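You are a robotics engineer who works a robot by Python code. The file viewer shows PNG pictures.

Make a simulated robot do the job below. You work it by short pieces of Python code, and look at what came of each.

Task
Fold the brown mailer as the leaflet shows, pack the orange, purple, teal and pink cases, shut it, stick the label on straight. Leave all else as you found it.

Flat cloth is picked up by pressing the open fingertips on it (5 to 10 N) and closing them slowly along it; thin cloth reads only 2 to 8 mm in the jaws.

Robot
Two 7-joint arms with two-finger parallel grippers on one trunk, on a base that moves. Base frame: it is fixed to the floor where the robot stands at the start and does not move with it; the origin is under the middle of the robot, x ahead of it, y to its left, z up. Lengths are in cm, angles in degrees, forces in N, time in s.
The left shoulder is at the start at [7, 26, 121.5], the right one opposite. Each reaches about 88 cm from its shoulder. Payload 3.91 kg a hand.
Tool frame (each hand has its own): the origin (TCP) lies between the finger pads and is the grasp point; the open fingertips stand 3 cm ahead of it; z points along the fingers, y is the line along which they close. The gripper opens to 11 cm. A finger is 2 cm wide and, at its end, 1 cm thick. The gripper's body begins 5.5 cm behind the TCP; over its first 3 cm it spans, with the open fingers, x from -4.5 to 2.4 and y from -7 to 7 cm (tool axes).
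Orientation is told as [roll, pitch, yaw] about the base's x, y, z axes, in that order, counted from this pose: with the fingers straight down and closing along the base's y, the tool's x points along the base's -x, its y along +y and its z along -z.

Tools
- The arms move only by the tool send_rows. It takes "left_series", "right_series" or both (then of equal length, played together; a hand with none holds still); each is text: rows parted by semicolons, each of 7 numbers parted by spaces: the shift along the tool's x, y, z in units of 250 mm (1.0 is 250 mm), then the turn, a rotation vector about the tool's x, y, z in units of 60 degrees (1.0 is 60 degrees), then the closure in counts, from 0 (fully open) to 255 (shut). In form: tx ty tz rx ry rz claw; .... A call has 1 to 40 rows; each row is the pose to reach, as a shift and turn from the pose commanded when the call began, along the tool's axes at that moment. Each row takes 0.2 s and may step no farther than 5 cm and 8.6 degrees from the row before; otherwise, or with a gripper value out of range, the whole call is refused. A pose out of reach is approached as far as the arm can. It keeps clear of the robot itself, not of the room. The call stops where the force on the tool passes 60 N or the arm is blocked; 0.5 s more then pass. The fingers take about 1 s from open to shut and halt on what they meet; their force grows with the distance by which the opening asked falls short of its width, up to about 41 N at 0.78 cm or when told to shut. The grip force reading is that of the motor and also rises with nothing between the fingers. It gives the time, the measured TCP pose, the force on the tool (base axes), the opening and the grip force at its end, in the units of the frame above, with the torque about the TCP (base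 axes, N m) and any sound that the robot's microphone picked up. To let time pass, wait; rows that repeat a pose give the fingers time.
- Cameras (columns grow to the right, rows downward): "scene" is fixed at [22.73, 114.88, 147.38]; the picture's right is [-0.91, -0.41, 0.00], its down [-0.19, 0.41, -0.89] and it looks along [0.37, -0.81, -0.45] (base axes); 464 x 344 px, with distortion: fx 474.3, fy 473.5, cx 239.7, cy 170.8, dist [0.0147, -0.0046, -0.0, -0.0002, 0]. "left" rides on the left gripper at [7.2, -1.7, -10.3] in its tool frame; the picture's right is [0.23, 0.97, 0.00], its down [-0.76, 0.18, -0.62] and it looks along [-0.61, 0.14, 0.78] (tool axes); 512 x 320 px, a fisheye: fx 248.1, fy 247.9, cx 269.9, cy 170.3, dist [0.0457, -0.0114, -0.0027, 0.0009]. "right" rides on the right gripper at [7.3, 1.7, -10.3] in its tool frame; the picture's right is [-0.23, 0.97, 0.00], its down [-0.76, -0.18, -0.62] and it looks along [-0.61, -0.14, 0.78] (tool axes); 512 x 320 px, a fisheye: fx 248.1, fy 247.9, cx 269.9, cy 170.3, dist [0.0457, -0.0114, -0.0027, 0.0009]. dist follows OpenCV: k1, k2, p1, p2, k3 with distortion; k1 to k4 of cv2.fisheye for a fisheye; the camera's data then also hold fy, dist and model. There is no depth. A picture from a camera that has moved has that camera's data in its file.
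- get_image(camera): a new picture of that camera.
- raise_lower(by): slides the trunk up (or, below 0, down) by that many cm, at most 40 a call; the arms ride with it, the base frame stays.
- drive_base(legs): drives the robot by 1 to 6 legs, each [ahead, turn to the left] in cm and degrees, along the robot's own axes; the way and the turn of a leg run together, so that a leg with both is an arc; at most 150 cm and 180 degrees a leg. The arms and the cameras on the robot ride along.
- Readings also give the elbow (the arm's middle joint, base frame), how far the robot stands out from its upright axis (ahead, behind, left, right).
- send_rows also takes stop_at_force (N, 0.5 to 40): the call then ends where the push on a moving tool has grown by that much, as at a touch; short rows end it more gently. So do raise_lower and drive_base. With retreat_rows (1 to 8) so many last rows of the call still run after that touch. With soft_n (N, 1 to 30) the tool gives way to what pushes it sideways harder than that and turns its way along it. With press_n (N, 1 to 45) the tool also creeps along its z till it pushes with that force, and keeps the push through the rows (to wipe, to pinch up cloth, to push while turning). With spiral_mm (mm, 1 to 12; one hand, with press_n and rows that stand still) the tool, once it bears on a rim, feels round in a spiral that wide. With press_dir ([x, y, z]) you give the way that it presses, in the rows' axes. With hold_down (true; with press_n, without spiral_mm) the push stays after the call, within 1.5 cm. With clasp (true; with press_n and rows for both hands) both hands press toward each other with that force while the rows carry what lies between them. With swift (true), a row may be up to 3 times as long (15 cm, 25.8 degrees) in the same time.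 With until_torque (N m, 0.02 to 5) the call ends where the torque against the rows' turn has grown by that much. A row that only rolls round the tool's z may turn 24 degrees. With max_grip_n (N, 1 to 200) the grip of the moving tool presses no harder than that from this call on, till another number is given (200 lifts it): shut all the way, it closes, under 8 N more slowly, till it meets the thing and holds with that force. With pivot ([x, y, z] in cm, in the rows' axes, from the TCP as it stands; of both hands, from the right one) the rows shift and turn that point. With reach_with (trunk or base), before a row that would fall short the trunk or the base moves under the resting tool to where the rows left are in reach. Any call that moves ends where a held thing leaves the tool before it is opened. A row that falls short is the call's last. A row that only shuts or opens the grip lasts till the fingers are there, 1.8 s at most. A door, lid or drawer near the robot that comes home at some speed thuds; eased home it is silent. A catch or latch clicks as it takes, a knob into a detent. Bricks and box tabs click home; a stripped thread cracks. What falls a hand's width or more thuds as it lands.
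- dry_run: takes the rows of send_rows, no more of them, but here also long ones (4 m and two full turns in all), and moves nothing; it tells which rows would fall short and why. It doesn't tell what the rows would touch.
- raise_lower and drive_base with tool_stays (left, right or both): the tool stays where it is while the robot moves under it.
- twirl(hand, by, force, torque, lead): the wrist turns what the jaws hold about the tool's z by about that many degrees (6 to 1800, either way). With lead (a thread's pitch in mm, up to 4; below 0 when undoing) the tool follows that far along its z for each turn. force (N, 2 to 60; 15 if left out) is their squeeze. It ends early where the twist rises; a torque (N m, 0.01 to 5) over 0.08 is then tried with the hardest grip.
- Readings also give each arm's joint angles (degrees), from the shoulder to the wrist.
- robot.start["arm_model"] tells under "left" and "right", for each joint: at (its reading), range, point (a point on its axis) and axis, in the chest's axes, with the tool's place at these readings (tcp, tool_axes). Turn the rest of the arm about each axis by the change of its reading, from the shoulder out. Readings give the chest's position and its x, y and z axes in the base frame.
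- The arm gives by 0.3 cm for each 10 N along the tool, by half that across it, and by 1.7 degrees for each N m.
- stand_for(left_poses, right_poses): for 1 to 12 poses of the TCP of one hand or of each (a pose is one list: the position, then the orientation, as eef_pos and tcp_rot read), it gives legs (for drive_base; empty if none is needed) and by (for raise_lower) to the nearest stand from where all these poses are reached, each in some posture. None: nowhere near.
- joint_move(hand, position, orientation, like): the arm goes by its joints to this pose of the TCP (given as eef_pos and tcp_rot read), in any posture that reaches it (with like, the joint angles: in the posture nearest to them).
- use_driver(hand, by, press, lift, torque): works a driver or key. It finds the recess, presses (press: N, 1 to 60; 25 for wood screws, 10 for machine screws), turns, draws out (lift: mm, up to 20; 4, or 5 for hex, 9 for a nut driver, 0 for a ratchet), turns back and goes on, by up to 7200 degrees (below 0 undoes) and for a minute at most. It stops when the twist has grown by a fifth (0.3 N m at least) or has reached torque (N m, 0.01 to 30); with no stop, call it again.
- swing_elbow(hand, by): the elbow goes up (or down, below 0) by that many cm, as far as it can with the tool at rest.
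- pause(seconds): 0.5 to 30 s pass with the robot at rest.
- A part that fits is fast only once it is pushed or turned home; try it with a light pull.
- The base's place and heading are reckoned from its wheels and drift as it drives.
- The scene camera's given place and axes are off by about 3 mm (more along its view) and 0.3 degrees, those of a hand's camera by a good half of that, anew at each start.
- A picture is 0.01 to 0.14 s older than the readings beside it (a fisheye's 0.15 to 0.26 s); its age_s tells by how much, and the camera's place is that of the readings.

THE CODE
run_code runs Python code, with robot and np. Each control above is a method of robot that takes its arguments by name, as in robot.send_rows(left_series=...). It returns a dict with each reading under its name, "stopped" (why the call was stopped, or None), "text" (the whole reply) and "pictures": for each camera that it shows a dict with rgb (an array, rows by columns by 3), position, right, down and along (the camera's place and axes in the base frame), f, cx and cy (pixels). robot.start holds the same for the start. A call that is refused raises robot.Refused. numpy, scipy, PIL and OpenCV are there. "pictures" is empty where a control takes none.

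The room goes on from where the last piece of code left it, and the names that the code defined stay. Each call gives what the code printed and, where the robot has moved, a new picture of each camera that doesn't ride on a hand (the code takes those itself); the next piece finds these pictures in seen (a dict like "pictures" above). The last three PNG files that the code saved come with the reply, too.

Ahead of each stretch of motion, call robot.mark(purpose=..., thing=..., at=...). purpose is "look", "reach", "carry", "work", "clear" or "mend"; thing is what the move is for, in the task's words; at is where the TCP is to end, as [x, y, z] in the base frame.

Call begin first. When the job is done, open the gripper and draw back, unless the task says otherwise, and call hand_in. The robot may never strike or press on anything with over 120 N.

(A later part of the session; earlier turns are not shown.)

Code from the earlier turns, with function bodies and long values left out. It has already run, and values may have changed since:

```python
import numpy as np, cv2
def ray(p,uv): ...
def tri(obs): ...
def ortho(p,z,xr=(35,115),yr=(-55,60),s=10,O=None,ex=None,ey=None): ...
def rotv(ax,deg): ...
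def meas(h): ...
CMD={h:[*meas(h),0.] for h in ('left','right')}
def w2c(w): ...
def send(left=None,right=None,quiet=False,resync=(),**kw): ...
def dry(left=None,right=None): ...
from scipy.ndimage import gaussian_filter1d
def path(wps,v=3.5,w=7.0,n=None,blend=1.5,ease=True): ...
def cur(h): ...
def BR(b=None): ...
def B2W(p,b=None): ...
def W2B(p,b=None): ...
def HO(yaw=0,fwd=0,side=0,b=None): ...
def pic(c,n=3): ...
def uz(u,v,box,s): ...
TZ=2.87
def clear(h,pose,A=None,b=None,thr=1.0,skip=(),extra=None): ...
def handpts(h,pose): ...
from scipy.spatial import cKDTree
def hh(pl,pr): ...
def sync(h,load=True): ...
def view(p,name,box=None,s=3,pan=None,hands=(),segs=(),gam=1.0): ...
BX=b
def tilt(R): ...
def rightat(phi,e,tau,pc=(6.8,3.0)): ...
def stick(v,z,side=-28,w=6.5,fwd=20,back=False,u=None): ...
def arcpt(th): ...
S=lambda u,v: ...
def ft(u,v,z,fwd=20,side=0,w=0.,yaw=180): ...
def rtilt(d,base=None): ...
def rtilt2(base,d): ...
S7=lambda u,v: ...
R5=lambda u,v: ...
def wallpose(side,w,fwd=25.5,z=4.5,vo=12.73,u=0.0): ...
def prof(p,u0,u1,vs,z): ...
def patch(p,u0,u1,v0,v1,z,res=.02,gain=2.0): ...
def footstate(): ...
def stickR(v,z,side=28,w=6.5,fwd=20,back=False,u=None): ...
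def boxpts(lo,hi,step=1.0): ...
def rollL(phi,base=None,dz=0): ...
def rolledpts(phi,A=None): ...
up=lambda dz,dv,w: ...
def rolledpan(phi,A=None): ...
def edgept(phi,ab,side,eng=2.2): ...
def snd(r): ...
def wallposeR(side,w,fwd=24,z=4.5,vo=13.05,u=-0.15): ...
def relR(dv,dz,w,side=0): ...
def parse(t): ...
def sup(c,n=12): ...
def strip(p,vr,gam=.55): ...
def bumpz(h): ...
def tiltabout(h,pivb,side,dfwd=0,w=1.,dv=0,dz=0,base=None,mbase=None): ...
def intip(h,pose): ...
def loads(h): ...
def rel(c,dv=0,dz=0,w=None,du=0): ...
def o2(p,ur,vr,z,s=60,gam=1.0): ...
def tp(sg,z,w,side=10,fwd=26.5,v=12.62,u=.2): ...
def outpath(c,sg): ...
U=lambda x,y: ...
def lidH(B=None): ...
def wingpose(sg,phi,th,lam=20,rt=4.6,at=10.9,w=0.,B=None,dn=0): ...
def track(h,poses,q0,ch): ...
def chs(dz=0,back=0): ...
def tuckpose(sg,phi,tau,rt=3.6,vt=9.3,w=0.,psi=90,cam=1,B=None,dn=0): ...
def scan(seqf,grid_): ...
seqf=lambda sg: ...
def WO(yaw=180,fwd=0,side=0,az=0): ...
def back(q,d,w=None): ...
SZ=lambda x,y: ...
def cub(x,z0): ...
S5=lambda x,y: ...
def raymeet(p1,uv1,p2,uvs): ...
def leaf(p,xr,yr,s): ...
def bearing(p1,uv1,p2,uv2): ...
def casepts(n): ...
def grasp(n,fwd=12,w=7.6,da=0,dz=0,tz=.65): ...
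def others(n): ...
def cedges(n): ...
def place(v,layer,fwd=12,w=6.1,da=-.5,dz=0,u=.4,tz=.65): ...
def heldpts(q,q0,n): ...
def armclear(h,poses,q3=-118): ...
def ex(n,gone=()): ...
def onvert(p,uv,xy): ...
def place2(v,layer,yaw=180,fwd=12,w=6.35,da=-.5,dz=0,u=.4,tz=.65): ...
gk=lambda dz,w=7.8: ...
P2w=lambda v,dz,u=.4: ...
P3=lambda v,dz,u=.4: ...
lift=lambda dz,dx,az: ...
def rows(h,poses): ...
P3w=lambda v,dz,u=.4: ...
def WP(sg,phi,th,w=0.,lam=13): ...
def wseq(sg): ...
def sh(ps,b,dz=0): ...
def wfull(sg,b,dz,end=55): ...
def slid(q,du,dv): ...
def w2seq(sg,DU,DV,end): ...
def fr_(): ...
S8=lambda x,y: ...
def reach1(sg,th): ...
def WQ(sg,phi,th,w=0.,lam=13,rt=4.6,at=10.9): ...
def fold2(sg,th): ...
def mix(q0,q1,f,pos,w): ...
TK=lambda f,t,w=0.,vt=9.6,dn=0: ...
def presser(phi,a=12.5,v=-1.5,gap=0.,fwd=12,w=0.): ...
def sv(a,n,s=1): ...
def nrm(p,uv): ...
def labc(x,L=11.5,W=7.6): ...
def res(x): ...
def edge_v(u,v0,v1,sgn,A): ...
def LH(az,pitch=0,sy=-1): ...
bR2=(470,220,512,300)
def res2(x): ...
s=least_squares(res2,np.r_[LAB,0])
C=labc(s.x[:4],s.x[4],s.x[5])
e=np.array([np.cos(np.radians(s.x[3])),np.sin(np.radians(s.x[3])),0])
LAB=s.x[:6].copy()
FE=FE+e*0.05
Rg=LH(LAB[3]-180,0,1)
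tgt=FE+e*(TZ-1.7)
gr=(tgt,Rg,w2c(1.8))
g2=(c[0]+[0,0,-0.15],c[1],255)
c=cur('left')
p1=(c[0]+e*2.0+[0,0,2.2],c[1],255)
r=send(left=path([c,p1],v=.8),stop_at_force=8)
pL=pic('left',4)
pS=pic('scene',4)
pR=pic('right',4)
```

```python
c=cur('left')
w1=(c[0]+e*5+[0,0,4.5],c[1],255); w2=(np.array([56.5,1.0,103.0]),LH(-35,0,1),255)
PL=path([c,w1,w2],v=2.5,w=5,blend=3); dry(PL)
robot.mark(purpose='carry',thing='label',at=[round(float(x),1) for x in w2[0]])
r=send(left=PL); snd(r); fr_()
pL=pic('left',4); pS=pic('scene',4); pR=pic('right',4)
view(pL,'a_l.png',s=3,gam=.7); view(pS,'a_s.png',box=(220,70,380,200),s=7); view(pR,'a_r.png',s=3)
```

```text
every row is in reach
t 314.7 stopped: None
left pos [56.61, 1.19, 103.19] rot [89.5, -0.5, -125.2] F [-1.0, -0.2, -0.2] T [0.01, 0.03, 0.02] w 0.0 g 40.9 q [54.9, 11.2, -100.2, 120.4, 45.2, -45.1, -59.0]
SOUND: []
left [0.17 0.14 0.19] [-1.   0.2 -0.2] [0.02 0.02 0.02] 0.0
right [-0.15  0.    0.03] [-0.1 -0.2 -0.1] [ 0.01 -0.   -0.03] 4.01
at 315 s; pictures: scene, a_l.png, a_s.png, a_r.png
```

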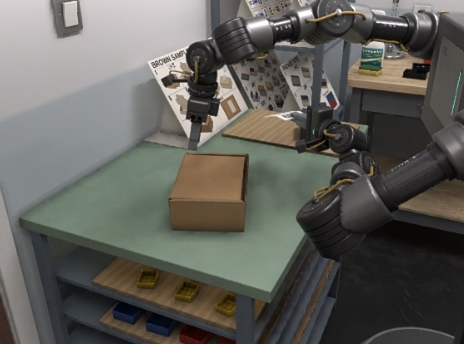

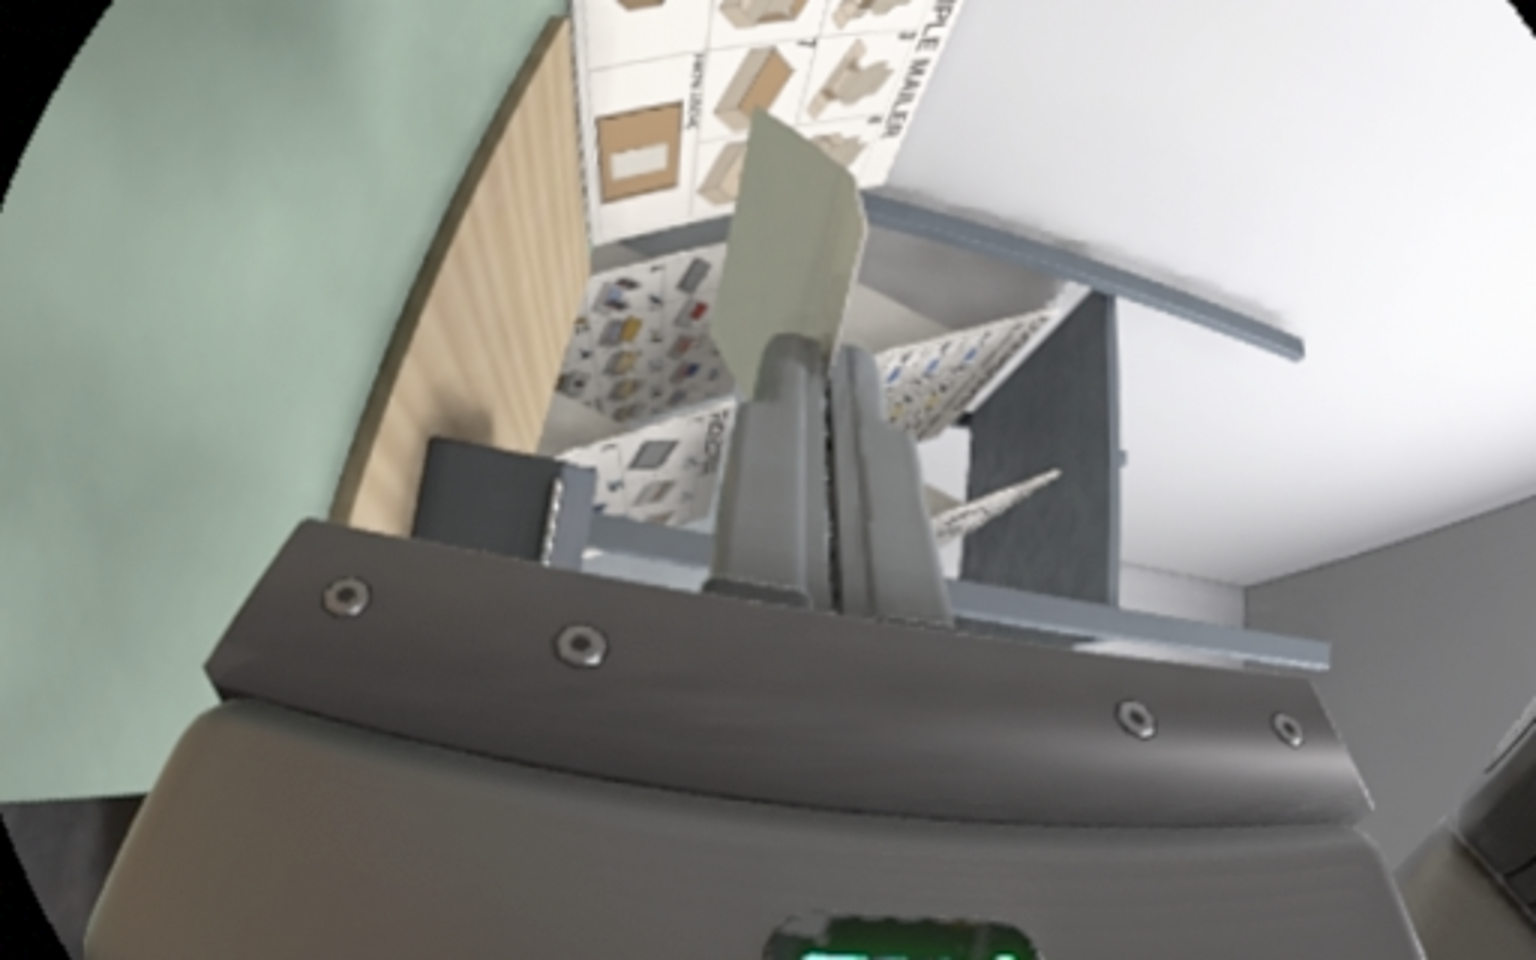

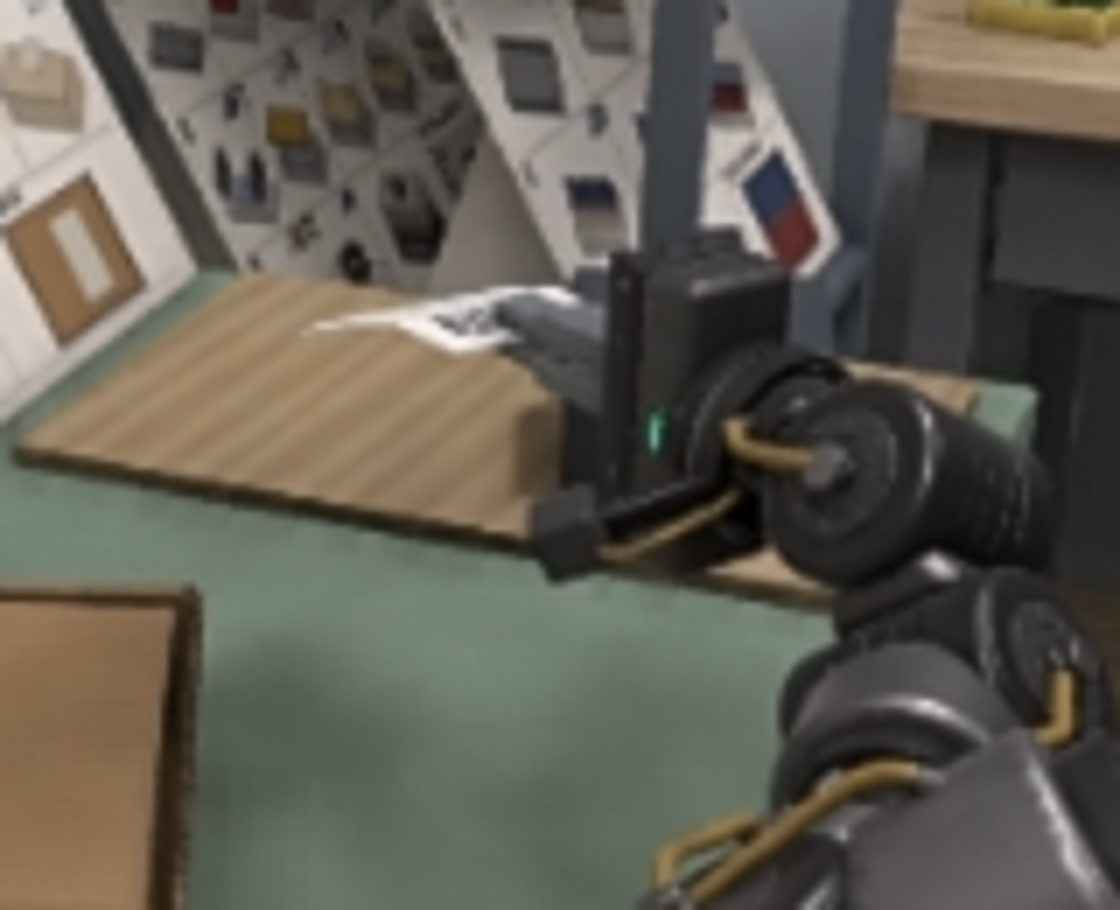

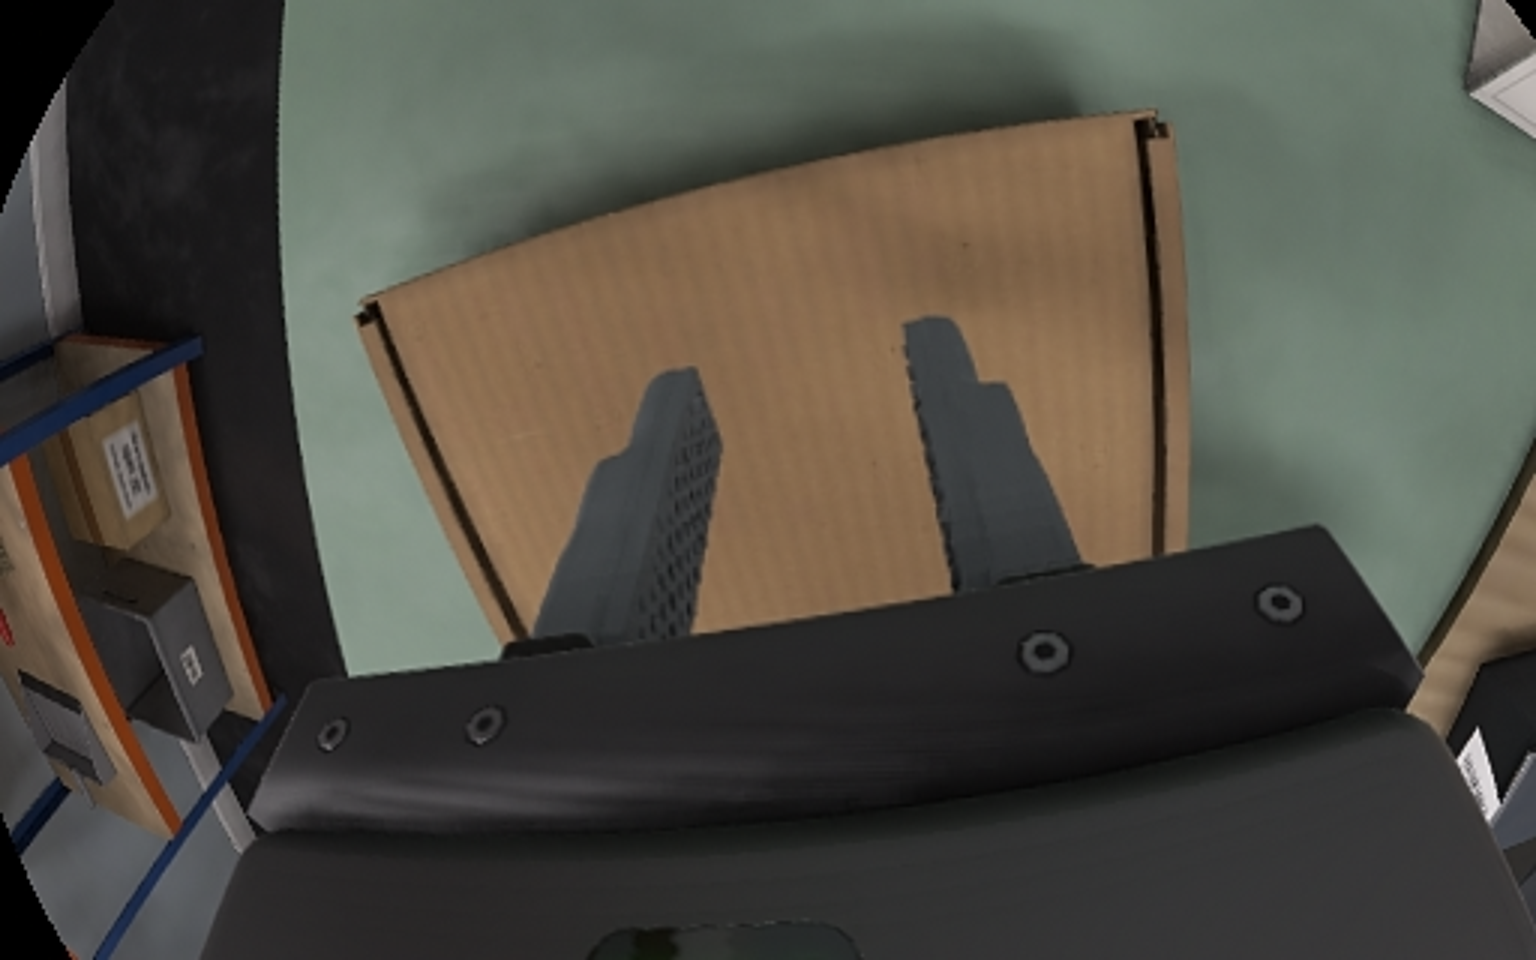

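```python
def T2(h,X): P_,RR=meas(h); return (np.array(X)-P_)@RR
def onx(p,uv,x0,h='left'):
    P_,RR=meas(h); o=(p['position']-P_)@RR; d=ray(p,np.array(uv,float))@RR; return o+d*(x0-o[0])/d[0]
bz=(220,20,310,140); view(pL,'a_l.png',box=bz,s=9,gam=1.2)
bs=(220,70,380,200)
X,er=tri([(pL,U(757,108)),(pS,np.array(uz(303,333,bs,7)))]); print('far cam-side corner',T2('left',X).round(2),er)
X,er=tri([(pL,U(867,225)),(pS,np.array(uz(456,353,bs,7)))]); print('near cam-side corner',T2('left',X).round(2),er)
X,er=tri([(pL,U(712,335)),(pR,U(1477,727))]); print('far other corner?',T2('left',X).round(2),er)
X,er=tri([(pL,U(757,108)),(pR,U(1477,727))]); print('far cam corner?',T2('left',X).round(2),er)
for x0 in (3.8,4.1):
    print(x0,[onx(pL,U(*q),x0).round(2) for q in ((867,225),(852,178),(803,137),(757,108))],onx(pL,U(712,335),x0-7.62).round(2))
```

```text
far cam-side corner [ 3.75 -2.3  11.57] [array([0.9, 1. ]), array([-0.3,  0.4])]
near cam-side corner [3.86 0.14 1.15] [array([1.1, 2.5]), array([-0.4,  0.3])]
far other corner? [-3.22 -3.95 12.81] [array([-12.9, -11.8]), array([ 4.6, 12. ])]
far cam corner? [ 3.71 -2.37 12.14] [array([0.5, 0.4]), array([-0.2, -0.4])]
3.8 [array([3.8 , 0.14, 1.76]), array([3.8 , 0.05, 5.12]), array([ 3.8 , -1.02,  8.59]), array([ 3.8 , -2.4 , 11.72])] [-3.82 -2.4  11.9 ]
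4.1 [array([ 4.1 , -0.01,  0.68]), array([ 4.1 , -0.09,  3.75]), array([ 4.1 , -1.08,  6.91]), array([ 4.1 , -2.33,  9.77])] [-3.52 -2.38 11.29]
at 315 s; pictures: a_l.png
```

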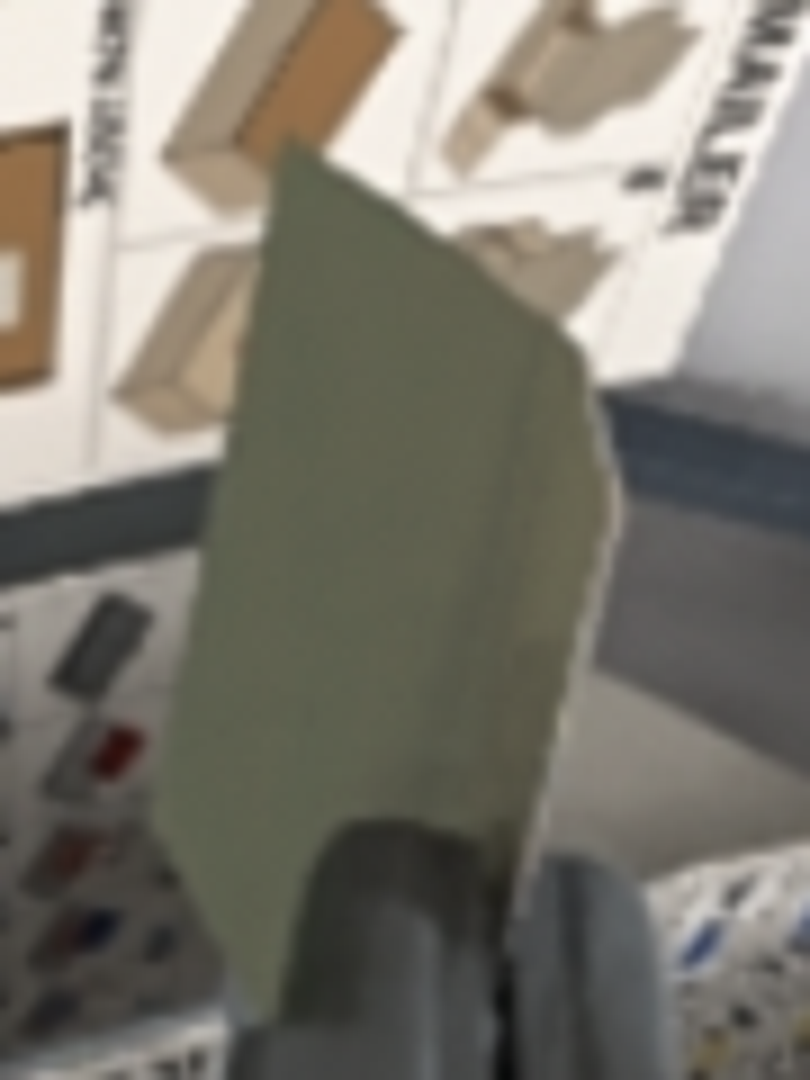

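```python
prof=np.array([[0.1,1.15],[0.05,4.3],[-.8,7.6],[-2.4,11.9]])
def labpts(pose):
    s=np.linspace(0,3,13); yz=np.c_[np.interp(s,range(4),prof[:,0]),np.interp(s,range(4),prof[:,1])]
    X=np.array([[x,y,z] for x in np.linspace(-3.8,3.8,7) for y,z in yz]); return pose[0]+X@pose[1].T
PIT=11; Rp=LH(BX['yaw'],PIT,1); UF=6.0; VC=-2.0
hov=(B2W([UF,VC,9.1])-Rp@np.array([0,-2.35,11.9]),Rp,255); print(W2B(hov[0]))
c=cur('left'); w1=(np.array([63.5,12.0,100.6]),LH(2,6,1),255)
PL=path([c,w1,hov],v=2.2,w=4.5,blend=3)
T=cKDTree(handpts('right',cur('right')))
for q in PL:
    X=labpts(q); B=np.array([W2B(x) for x in X]); over=(np.abs(B[:,0])<9.5)&(np.abs(B[:,1])<14)
    print(W2B(q[0]).round(1),'toR',T.query(X)[0].min().round(1),'lowest over box',B[over,2].min().round(1) if over.any() else None,clear('left',q,thr=1.5),hh([q],[cur('right')]))
dry(PL)
```

```text
[-5.23 -2.   13.68]
[-21.4 -15.   16.4] toR 19.1 lowest over box None [] [18.5]
[-20.2 -14.1  16.1] toR 17.6 lowest over box None [] [18.4]
[-19.  -13.3  15.9] toR 16.1 lowest over box None [] [18.3]
[-17.8 -12.4  15.6] toR 14.7 lowest over box None [] [17.0]
[-16.6 -11.5  15.3] toR 13.3 lowest over box 13.6 [] [15.6]
[-15.5 -10.7  15.1] toR 11.6 lowest over box 11.9 [] [14.3]
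[-14.3  -9.8  14.8] toR 9.6 lowest over box 11.5 [] [13.1]
[-13.1  -8.9  14.6] toR 7.7 lowest over box 11.1 [] [11.9]
[-11.9  -7.9  14.3] toR 5.9 lowest over box 10.7 [] [10.9]
[-10.6  -6.9  14.1] toR 4.7 lowest over box 10.3 [] [10.0]
[-9.3 -5.7 14. ] toR 4.2 lowest over box 10.0 [] [9.3]
[-8.  -4.5 13.9] toR 4.0 lowest over box 9.7 [] [8.2]
[-6.7 -3.3 13.8] toR 3.6 lowest over box 9.4 [] [7.1]
[-5.7 -2.4 13.7] toR 3.3 lowest over box 9.2 [] [6.2]
[-5.2 -2.  13.7] toR 3.2 lowest over box 9.1 [] [5.8]
every row is in reach
at 315 s; pictures: scene
```

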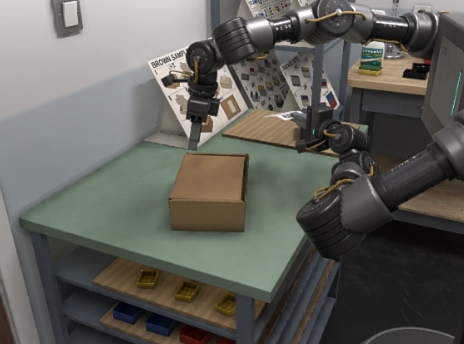

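```python
hov=(hov[0]+[0,0,0.2],Rp,255); w1=(np.array([63.5,12.0,101.2]),LH(2,6,1),255)
PL=path([c,w1,hov],v=2.0,w=4.0,blend=3)
robot.mark(purpose='carry',thing='label',at=[round(float(x),1) for x in hov[0]])
r=send(left=PL); snd(r); fr_()
pL=pic('left',4); pS=pic('scene',4); pR=pic('right',4)
view(pL,'a_l.png',s=3,gam=.8); view(pS,'a_s.png',box=(150,100,310,240),s=7); view(pR,'a_r.png',s=3)
```

```text
t 318.2 stopped: None
left pos [67.38, 19.72, 100.42] rot [78.3, 0.1, -68.8] F [-0.1, 0.7, 0.0] T [0.03, 0.0, 0.03] w 0.0 g 40.2 q [30.5, -11.2, -57.8, 100.0, 82.7, -41.6, -121.1]
SOUND: []
left [0.15 0.02 0.1 ] [0.2 0.7 0. ] [ 0.03 -0.01  0.03] 0.0
right [-0.14 -0.    0.01] [-0.5  0.3  0. ] [-0.03 -0.03 -0.02] 4.01
at 318 s; pictures: scene, a_l.png, a_s.png, a_r.png
```

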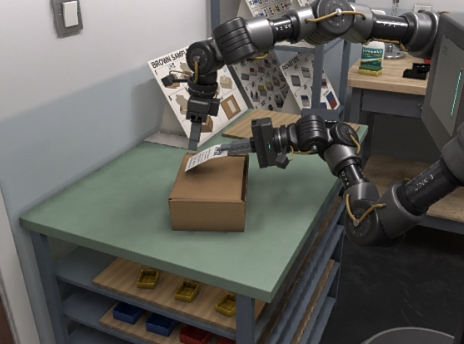

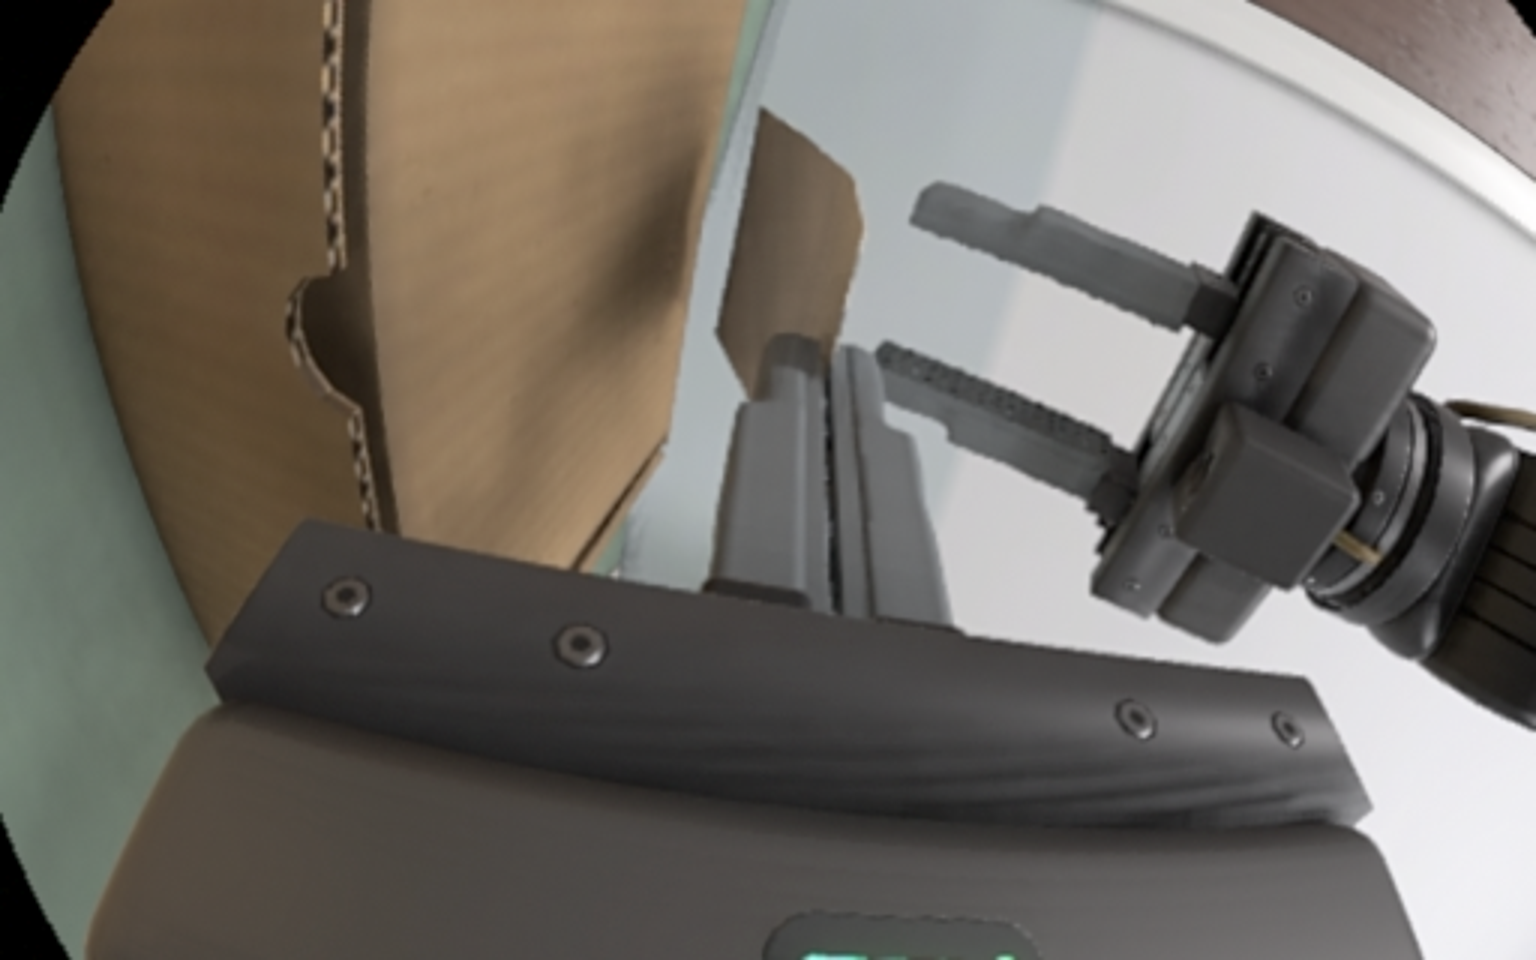

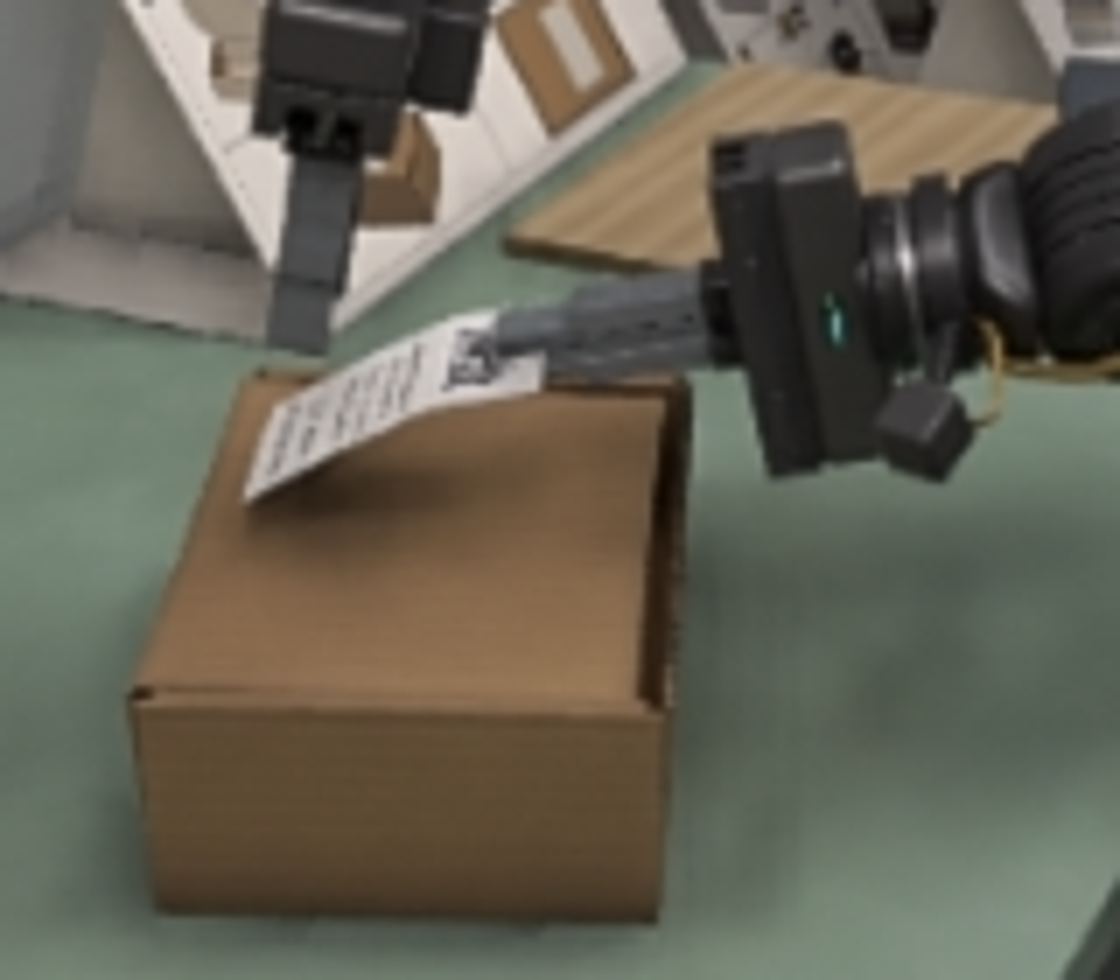

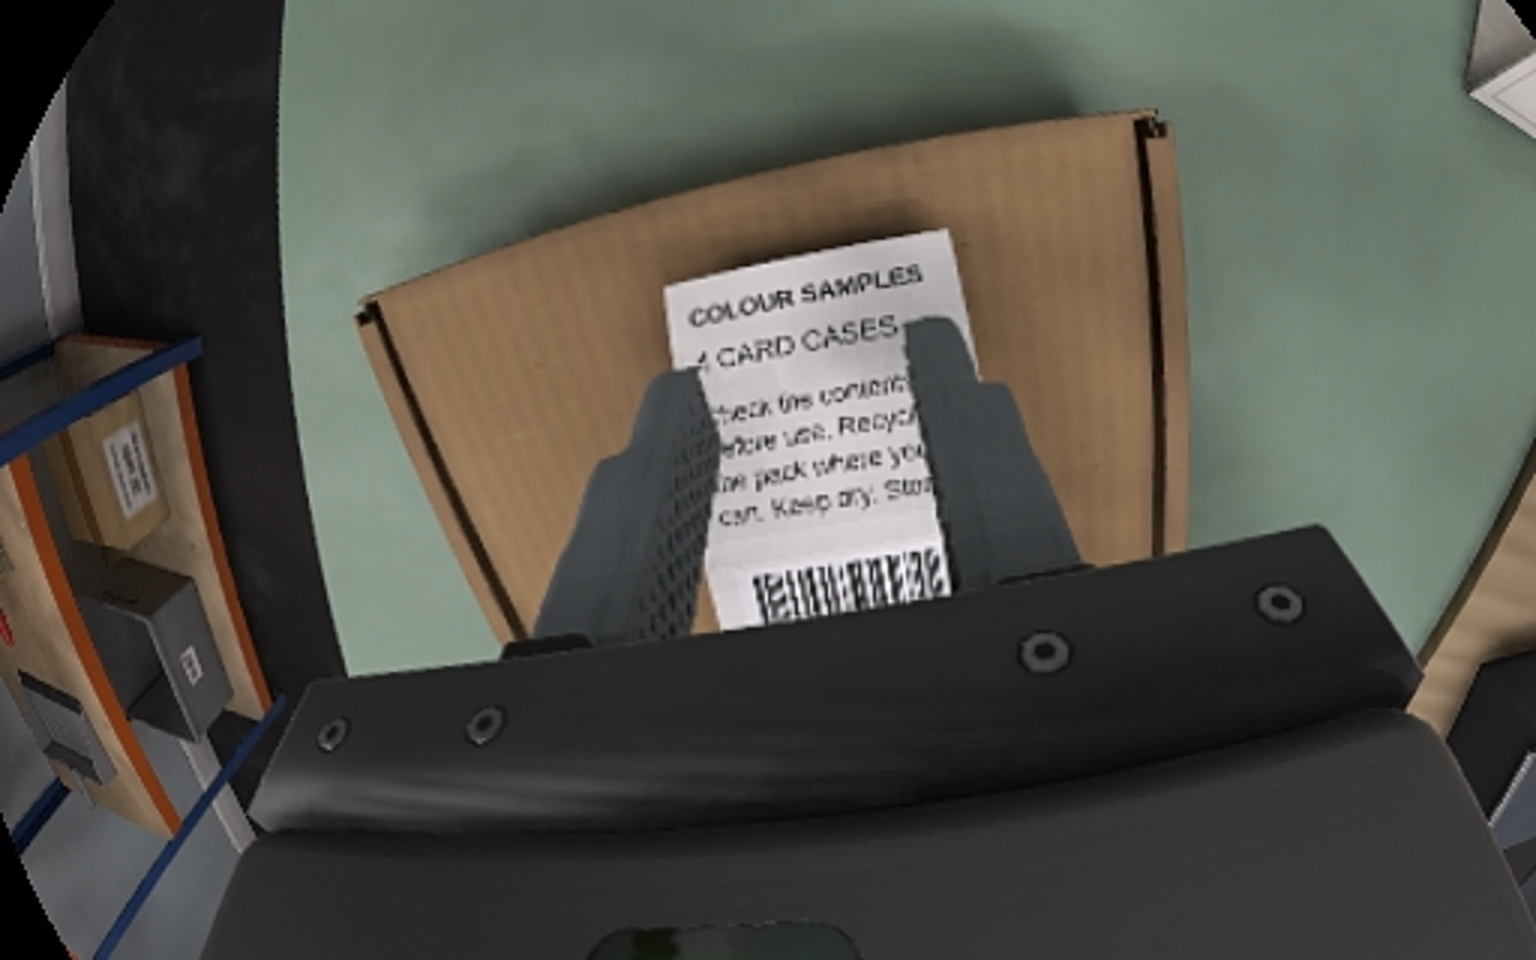

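```python
bs=(150,100,310,240)
for nm,o in (('far left',[(pL,U(762,108)),(pR,U(665,286)),(pS,np.array(uz(245,503,bs,7)))]),('far right',[(pL,U(716,331)),(pR,U(947,229))])):
    X,er=tri(o); print(nm,W2B(X).round(2),T2('left',X).round(2),er)
def ortB(p,z,s_=45,ur=(-10,12),vr=(-15,15)): return ortho(p,BX['c'][2]+z,ur,vr,s_,np.r_[BX['c'][:2],0],BR()[:,0],BR()[:,1]).astype(float)
def sub(pr_):
    i=int(np.clip(pr_.argmax(),1,len(pr_)-2)); a,b,c=pr_[i-1:i+2]; return i+.5*(a-c)/(a-2*b+c)
def eU(A,vv,u0,u1,sgn):
    o=[]
    for v in vv:
        x=int((15-v)*45); y0,y1=int((12-u1)*45),int((12-u0)*45); o.append(12-(y0+sub(sgn*gaussian_filter1d(A[y0:y1,x-4:x+5].mean(1),2,order=1)))/45)
    k=np.polyfit(vv,o,1); return round(np.polyval(k,np.mean(vv)),2),round(-np.degrees(k[0]),2),round(np.std(o-np.polyval(k,vv)),3)
def eV(A,uu,v0,v1,sgn):
    o=[]
    for u in uu:
        y=int((12-u)*45); x0,x1=int((15-v1)*45),int((15-v0)*45); o.append(15-(x0+sub(sgn*gaussian_filter1d(A[y-4:y+5,x0:x1].mean(0),2,order=1)))/45)
    k=np.polyfit(uu,o,1); return round(np.polyval(k,np.mean(uu)),2),round(np.degrees(k[0]),2),round(np.std(o-np.polyval(k,uu)),3)
im=ortB(pR,7.75); g=im[...,0]-im[...,1]
print('back',eU(g,np.arange(-11,11.1,.5),7.8,9.2,1),'left',eV(g,np.arange(-4,7.5,.5),12.4,13.8,1),'right',eV(g,np.arange(-4,7.5,.5),-13.8,-12.4,-1))
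im=ortB(pR,9.45); print('label far',eU(im[...,2],np.arange(-5.3,1.4,.3),5.6,7,1))
sv(o2(pR,(-8,11),(-14,14),9.45,45),'a_o.png')
```

```text
far left [6.33 1.71 9.25] [ 3.7  -2.32 12.13] [array([0.4, 0.7]), array([-0.2,  0.4]), array([-0.1,  0.3])]
far right [ 6.3  -5.84  9.18] [-3.85 -2.39 12.12] [array([-0.1,  0.8]), array([-1. , -0.3])]
back (np.float64(8.64), np.float64(-0.02), np.float64(0.01)) left (np.float64(12.81), np.float64(-0.04), np.float64(0.017)) right (np.float64(-13.02), np.float64(-0.06), np.float64(0.012))
label far (np.float64(6.36), np.float64(-0.48), np.float64(0.009))
at 318 s; pictures: a_o.png
```

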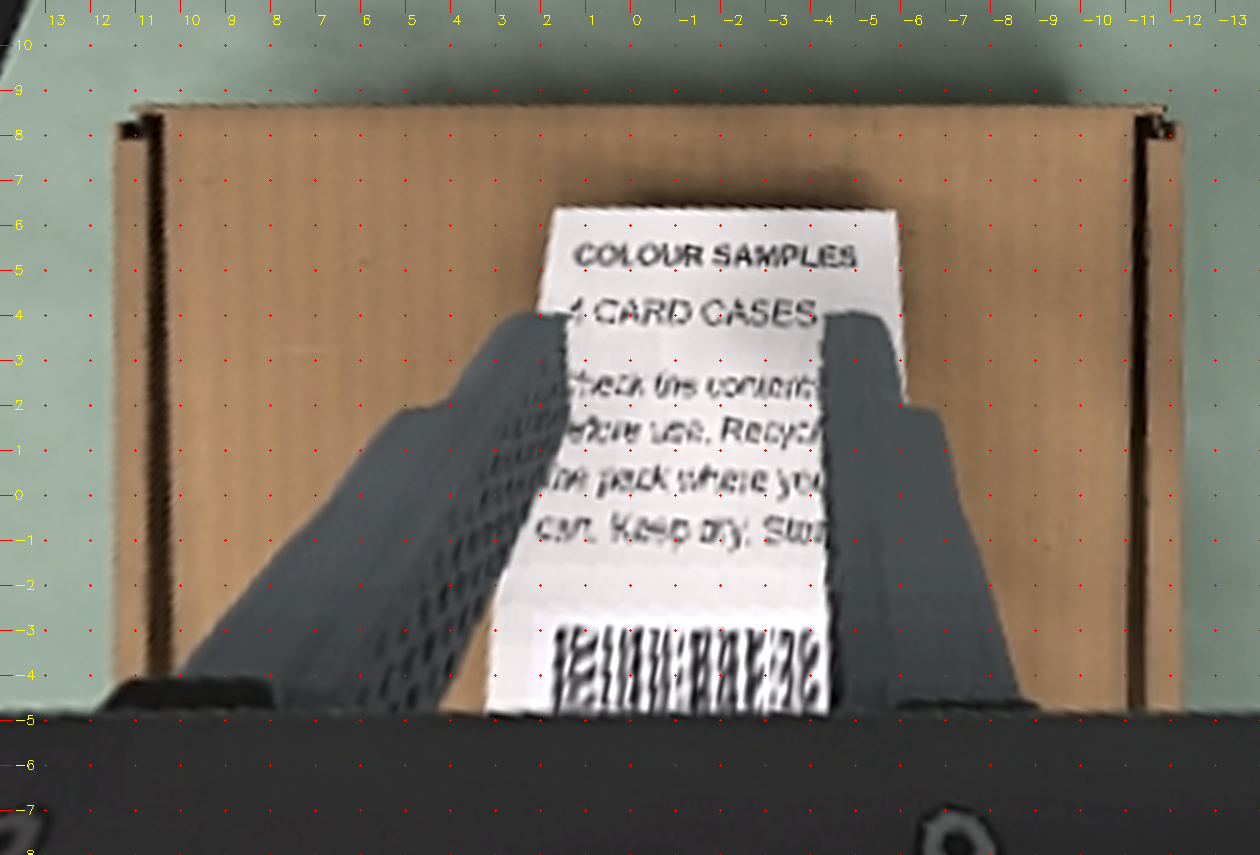

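```python
err=W2B(meas('left')[0])-W2B(cur('left')[0])
Rp=rotv([0,0,1],0.3)@cur('left')[1]
def lp(u,z,cl=255,R=None): return (B2W(np.array([u,-2.05,z])-err),Rp if R is None else R,cl)
PL=path([cur('left'),lp(-5.26,12.45),lp(-5.85,11.1),lp(-6.15,9.85)],v=.6,blend=.3)
Rr=HO(180,8,0)
def rp(u,z,w=4.0,v=-2.05): return (B2W([u+.14,v,z])-Rr[:,2]*TZ,Rr,w2c(w))
PR=path([cur('right'),rp(4.8,9.7)],n=len(PL))
print(len(PL),hh(PL,PR),clear('left',PL[-1],thr=.8)); dry(PL,PR)
robot.mark(purpose='carry',thing='label',at=[round(float(x),1) for x in PL[-1][0]])
r=send(PL,PR,stop_at_force=5); snd(r); fr_()
pL=pic('left',4); pS=pic('scene',4); pR=pic('right',4)
view(pL,'a_l.png',s=3,gam=.8); view(pS,'a_s.png',box=(150,100,310,240),s=7); sv(o2(pR,(-8,11),(-14,14),7.75,45),'a_o.png')
```

```text
9 [5.8, 5.9, 6.0, 6.3, 6.5, 6.7, 6.9, 7.0, 7.1] ['fin-/F:0.6', 'tip-/lid:0.3', 'fin-/lid:0.3', 'fin-/tuck:0.5']
right hand would fall short: row 2, 3, 4, 5, 6, 7, 8, 9 (row 2: joint 2, 3 at its end (1 is at the shoulder); short by 0.6 cm and 1.0 degrees; another posture of the arm reaches the last pose; with reach_with the robot looks for a place from which the rows are in reach)
t 319.1 stopped: None
left pos [67.06, 19.7, 99.67] rot [78.4, 0.1, -68.8] F [1.1, -0.5, -0.6] T [0.04, 0.0, 0.03] w 0.0 g 40.4 q [29.7, -10.5, -58.3, 99.3, 81.6, -41.0, -119.0]
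right pos [75.83, 22.81, 103.62] rot [0.0, 10.2, -158.4] F [-0.1, 0.2, 0.2] T [-0.04, 0.01, 0.0] w 4.01 g 0.2 q [107.2, -23.2, -146.1, 33.1, -52.6, 50.9, -24.0]
SOUND: []
left [0.92 0.18 3.48] [ 0.8 -0.9 -0.6] [ 0.04 -0.01  0.03] 0.0
right [-0.62 -0.12  4.64] [-0.   0.2  0.2] [-0.03  0.02  0.  ] 4.01
at 319 s; pictures: scene, a_l.png, a_s.png, a_o.png
```

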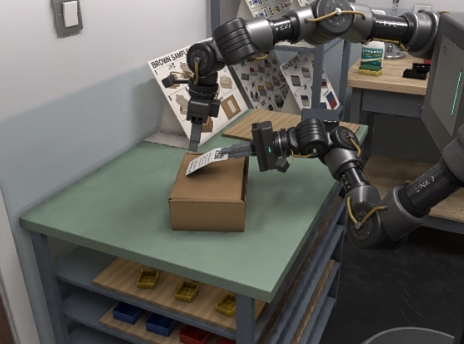

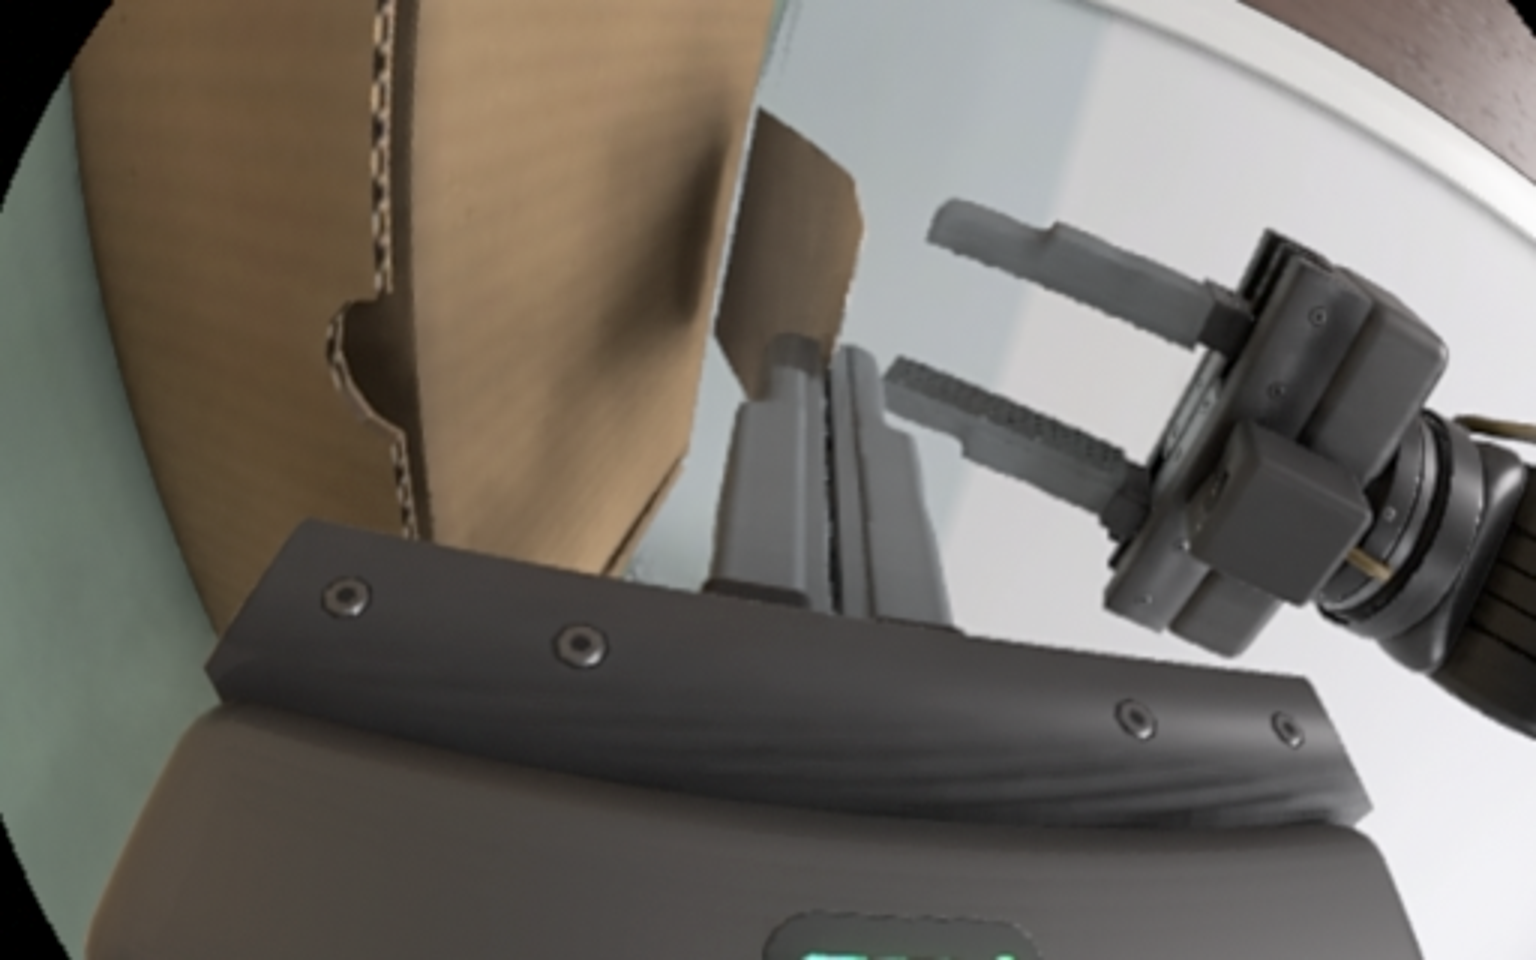

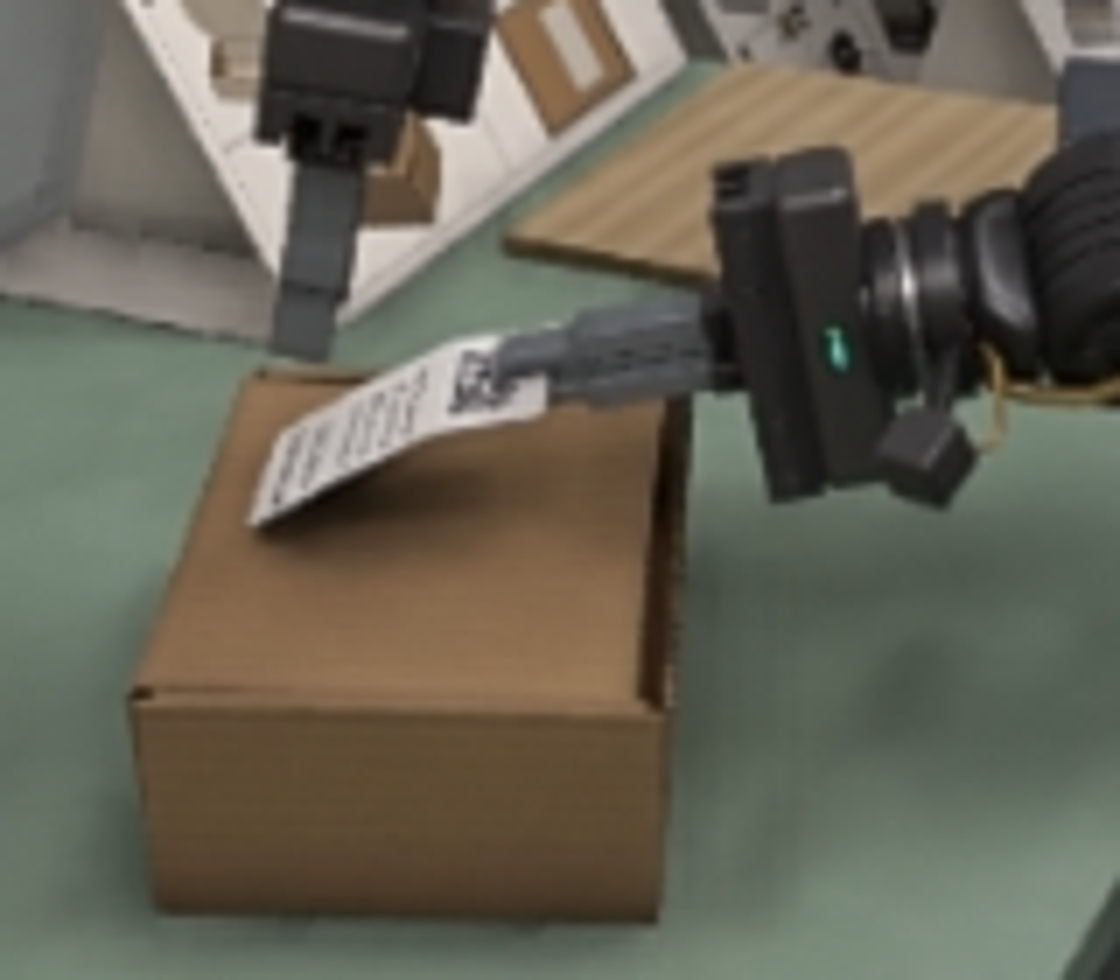

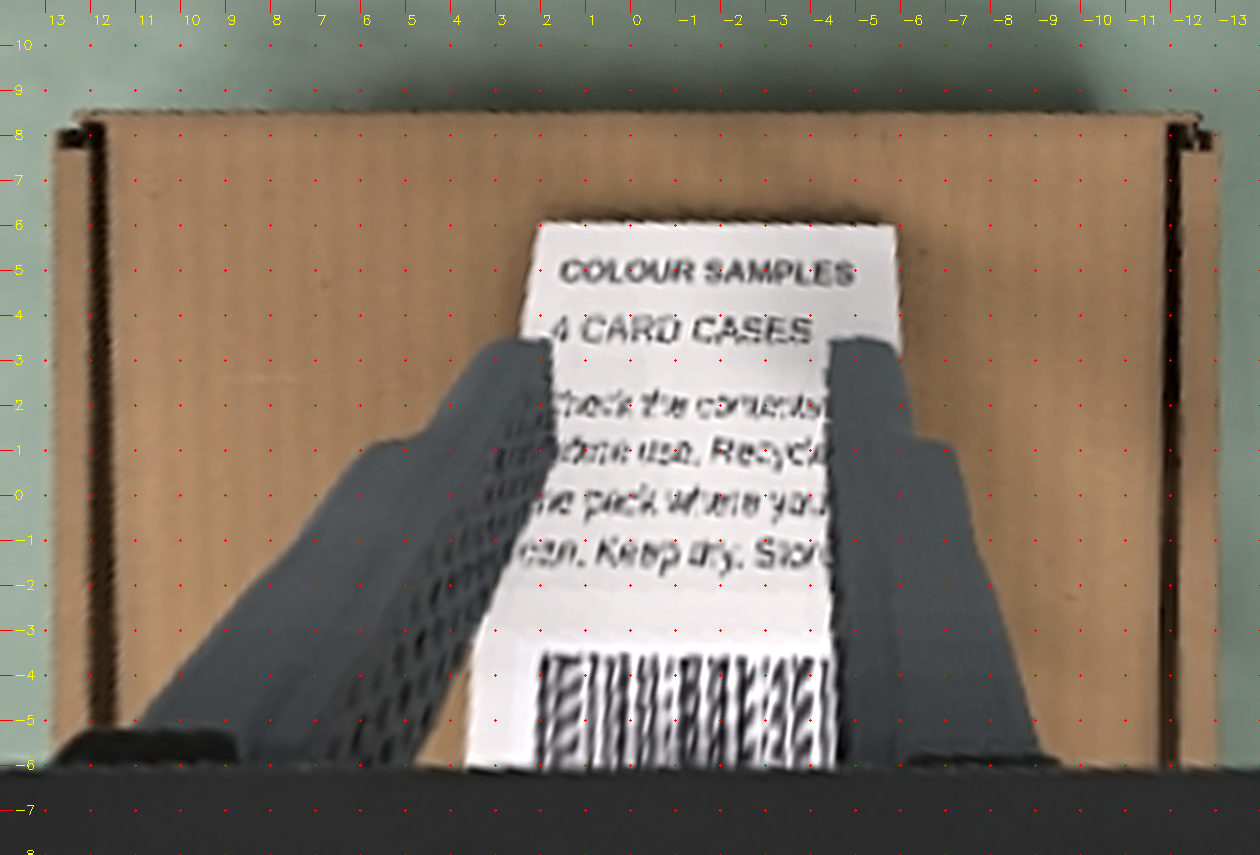

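```python
print(r['text'])
sync('left'); sync('right')
print(W2B(meas('left')[0]),W2B(meas('right')[0]),CMD['left'][2],CMD['right'][2])
for fw,sd in ((10,0),(14,0),(18,0),(22,0),(12,5)):
    Rr=HO(180,fw,sd); print(fw,sd,end=' ')
    dry(right=path([cur('right'),rp(4.8,9.7),rp(4.8,7.3)],n=10))
```

```text
t: 319.1
left_eef_pos: [67.06, 19.7, 99.67]
left_tcp_rot: [78.4, 0.1, -68.8]
left_ft_force: [1.1, -0.5, -0.6]
left_torque: [0.04, 0.0, 0.03]
left_gripper_width: 0.0
left_gripper_force: 40.4
left_joint angles: [29.7, -10.5, -58.3, 99.3, 81.6, -41.0, -119.0]
left_elbow: [31.22, 24.52, 90.27]
right_eef_pos: [75.83, 22.81, 103.62]
right_tcp_rot: [0.0, 10.2, -158.4]
right_ft_force: [-0.1, 0.2, 0.2]
right_torque: [-0.04, 0.01, 0.0]
right_gripper_width: 4.01
right_gripper_force: 0.2
right_joint angles: [107.2, -23.2, -146.1, 33.1, -52.6, 50.9, -24.0]
right_elbow: [51.46, 3.24, 128.81]
right hand out of reach, approached as far as the arm can: row 2 (row 2: joint 2, 3 at its end (1 is at the shoulder); short by 0.7 cm and 0.0 degrees)
left joints allow a turn about the tool's z of: [50.0, 0.0]
right joints allow a turn about the tool's z of: [200.0, -150.0]
trunk travel left (down, up): [-72.4, 21.6]
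robot x, y, heading: [10.24, 1.78, 16.2]
stands out: [77.1, 28.4, 32.6, 33.5]
chest position: [10.09, 1.53, 121.31]
chest axes: [[0.9614, 0.275, -0.0001], [-0.275, 0.9614, 0.0], [0.0001, 0.0001, 1.0]]
stops so far: 1, the hardest at 63 N
[-5.38 -1.89 13.23] [ 3.92 -2.17 17.18] 255.0 162.27272727272728
10 0 right hand would fall short: row 9, 10 (row 9: joint 2, 3 at its end (1 is at the shoulder); short by 0.7 cm and 0.0 degrees; another posture of the arm reaches the last pose; with reach_with the robot looks for a place from which the rows are in reach)
14 0 every row is in reach
18 0 every row is in reach
22 0 every row is in reach
12 5 every row is in reach
at 319 s; pictures: scene
```

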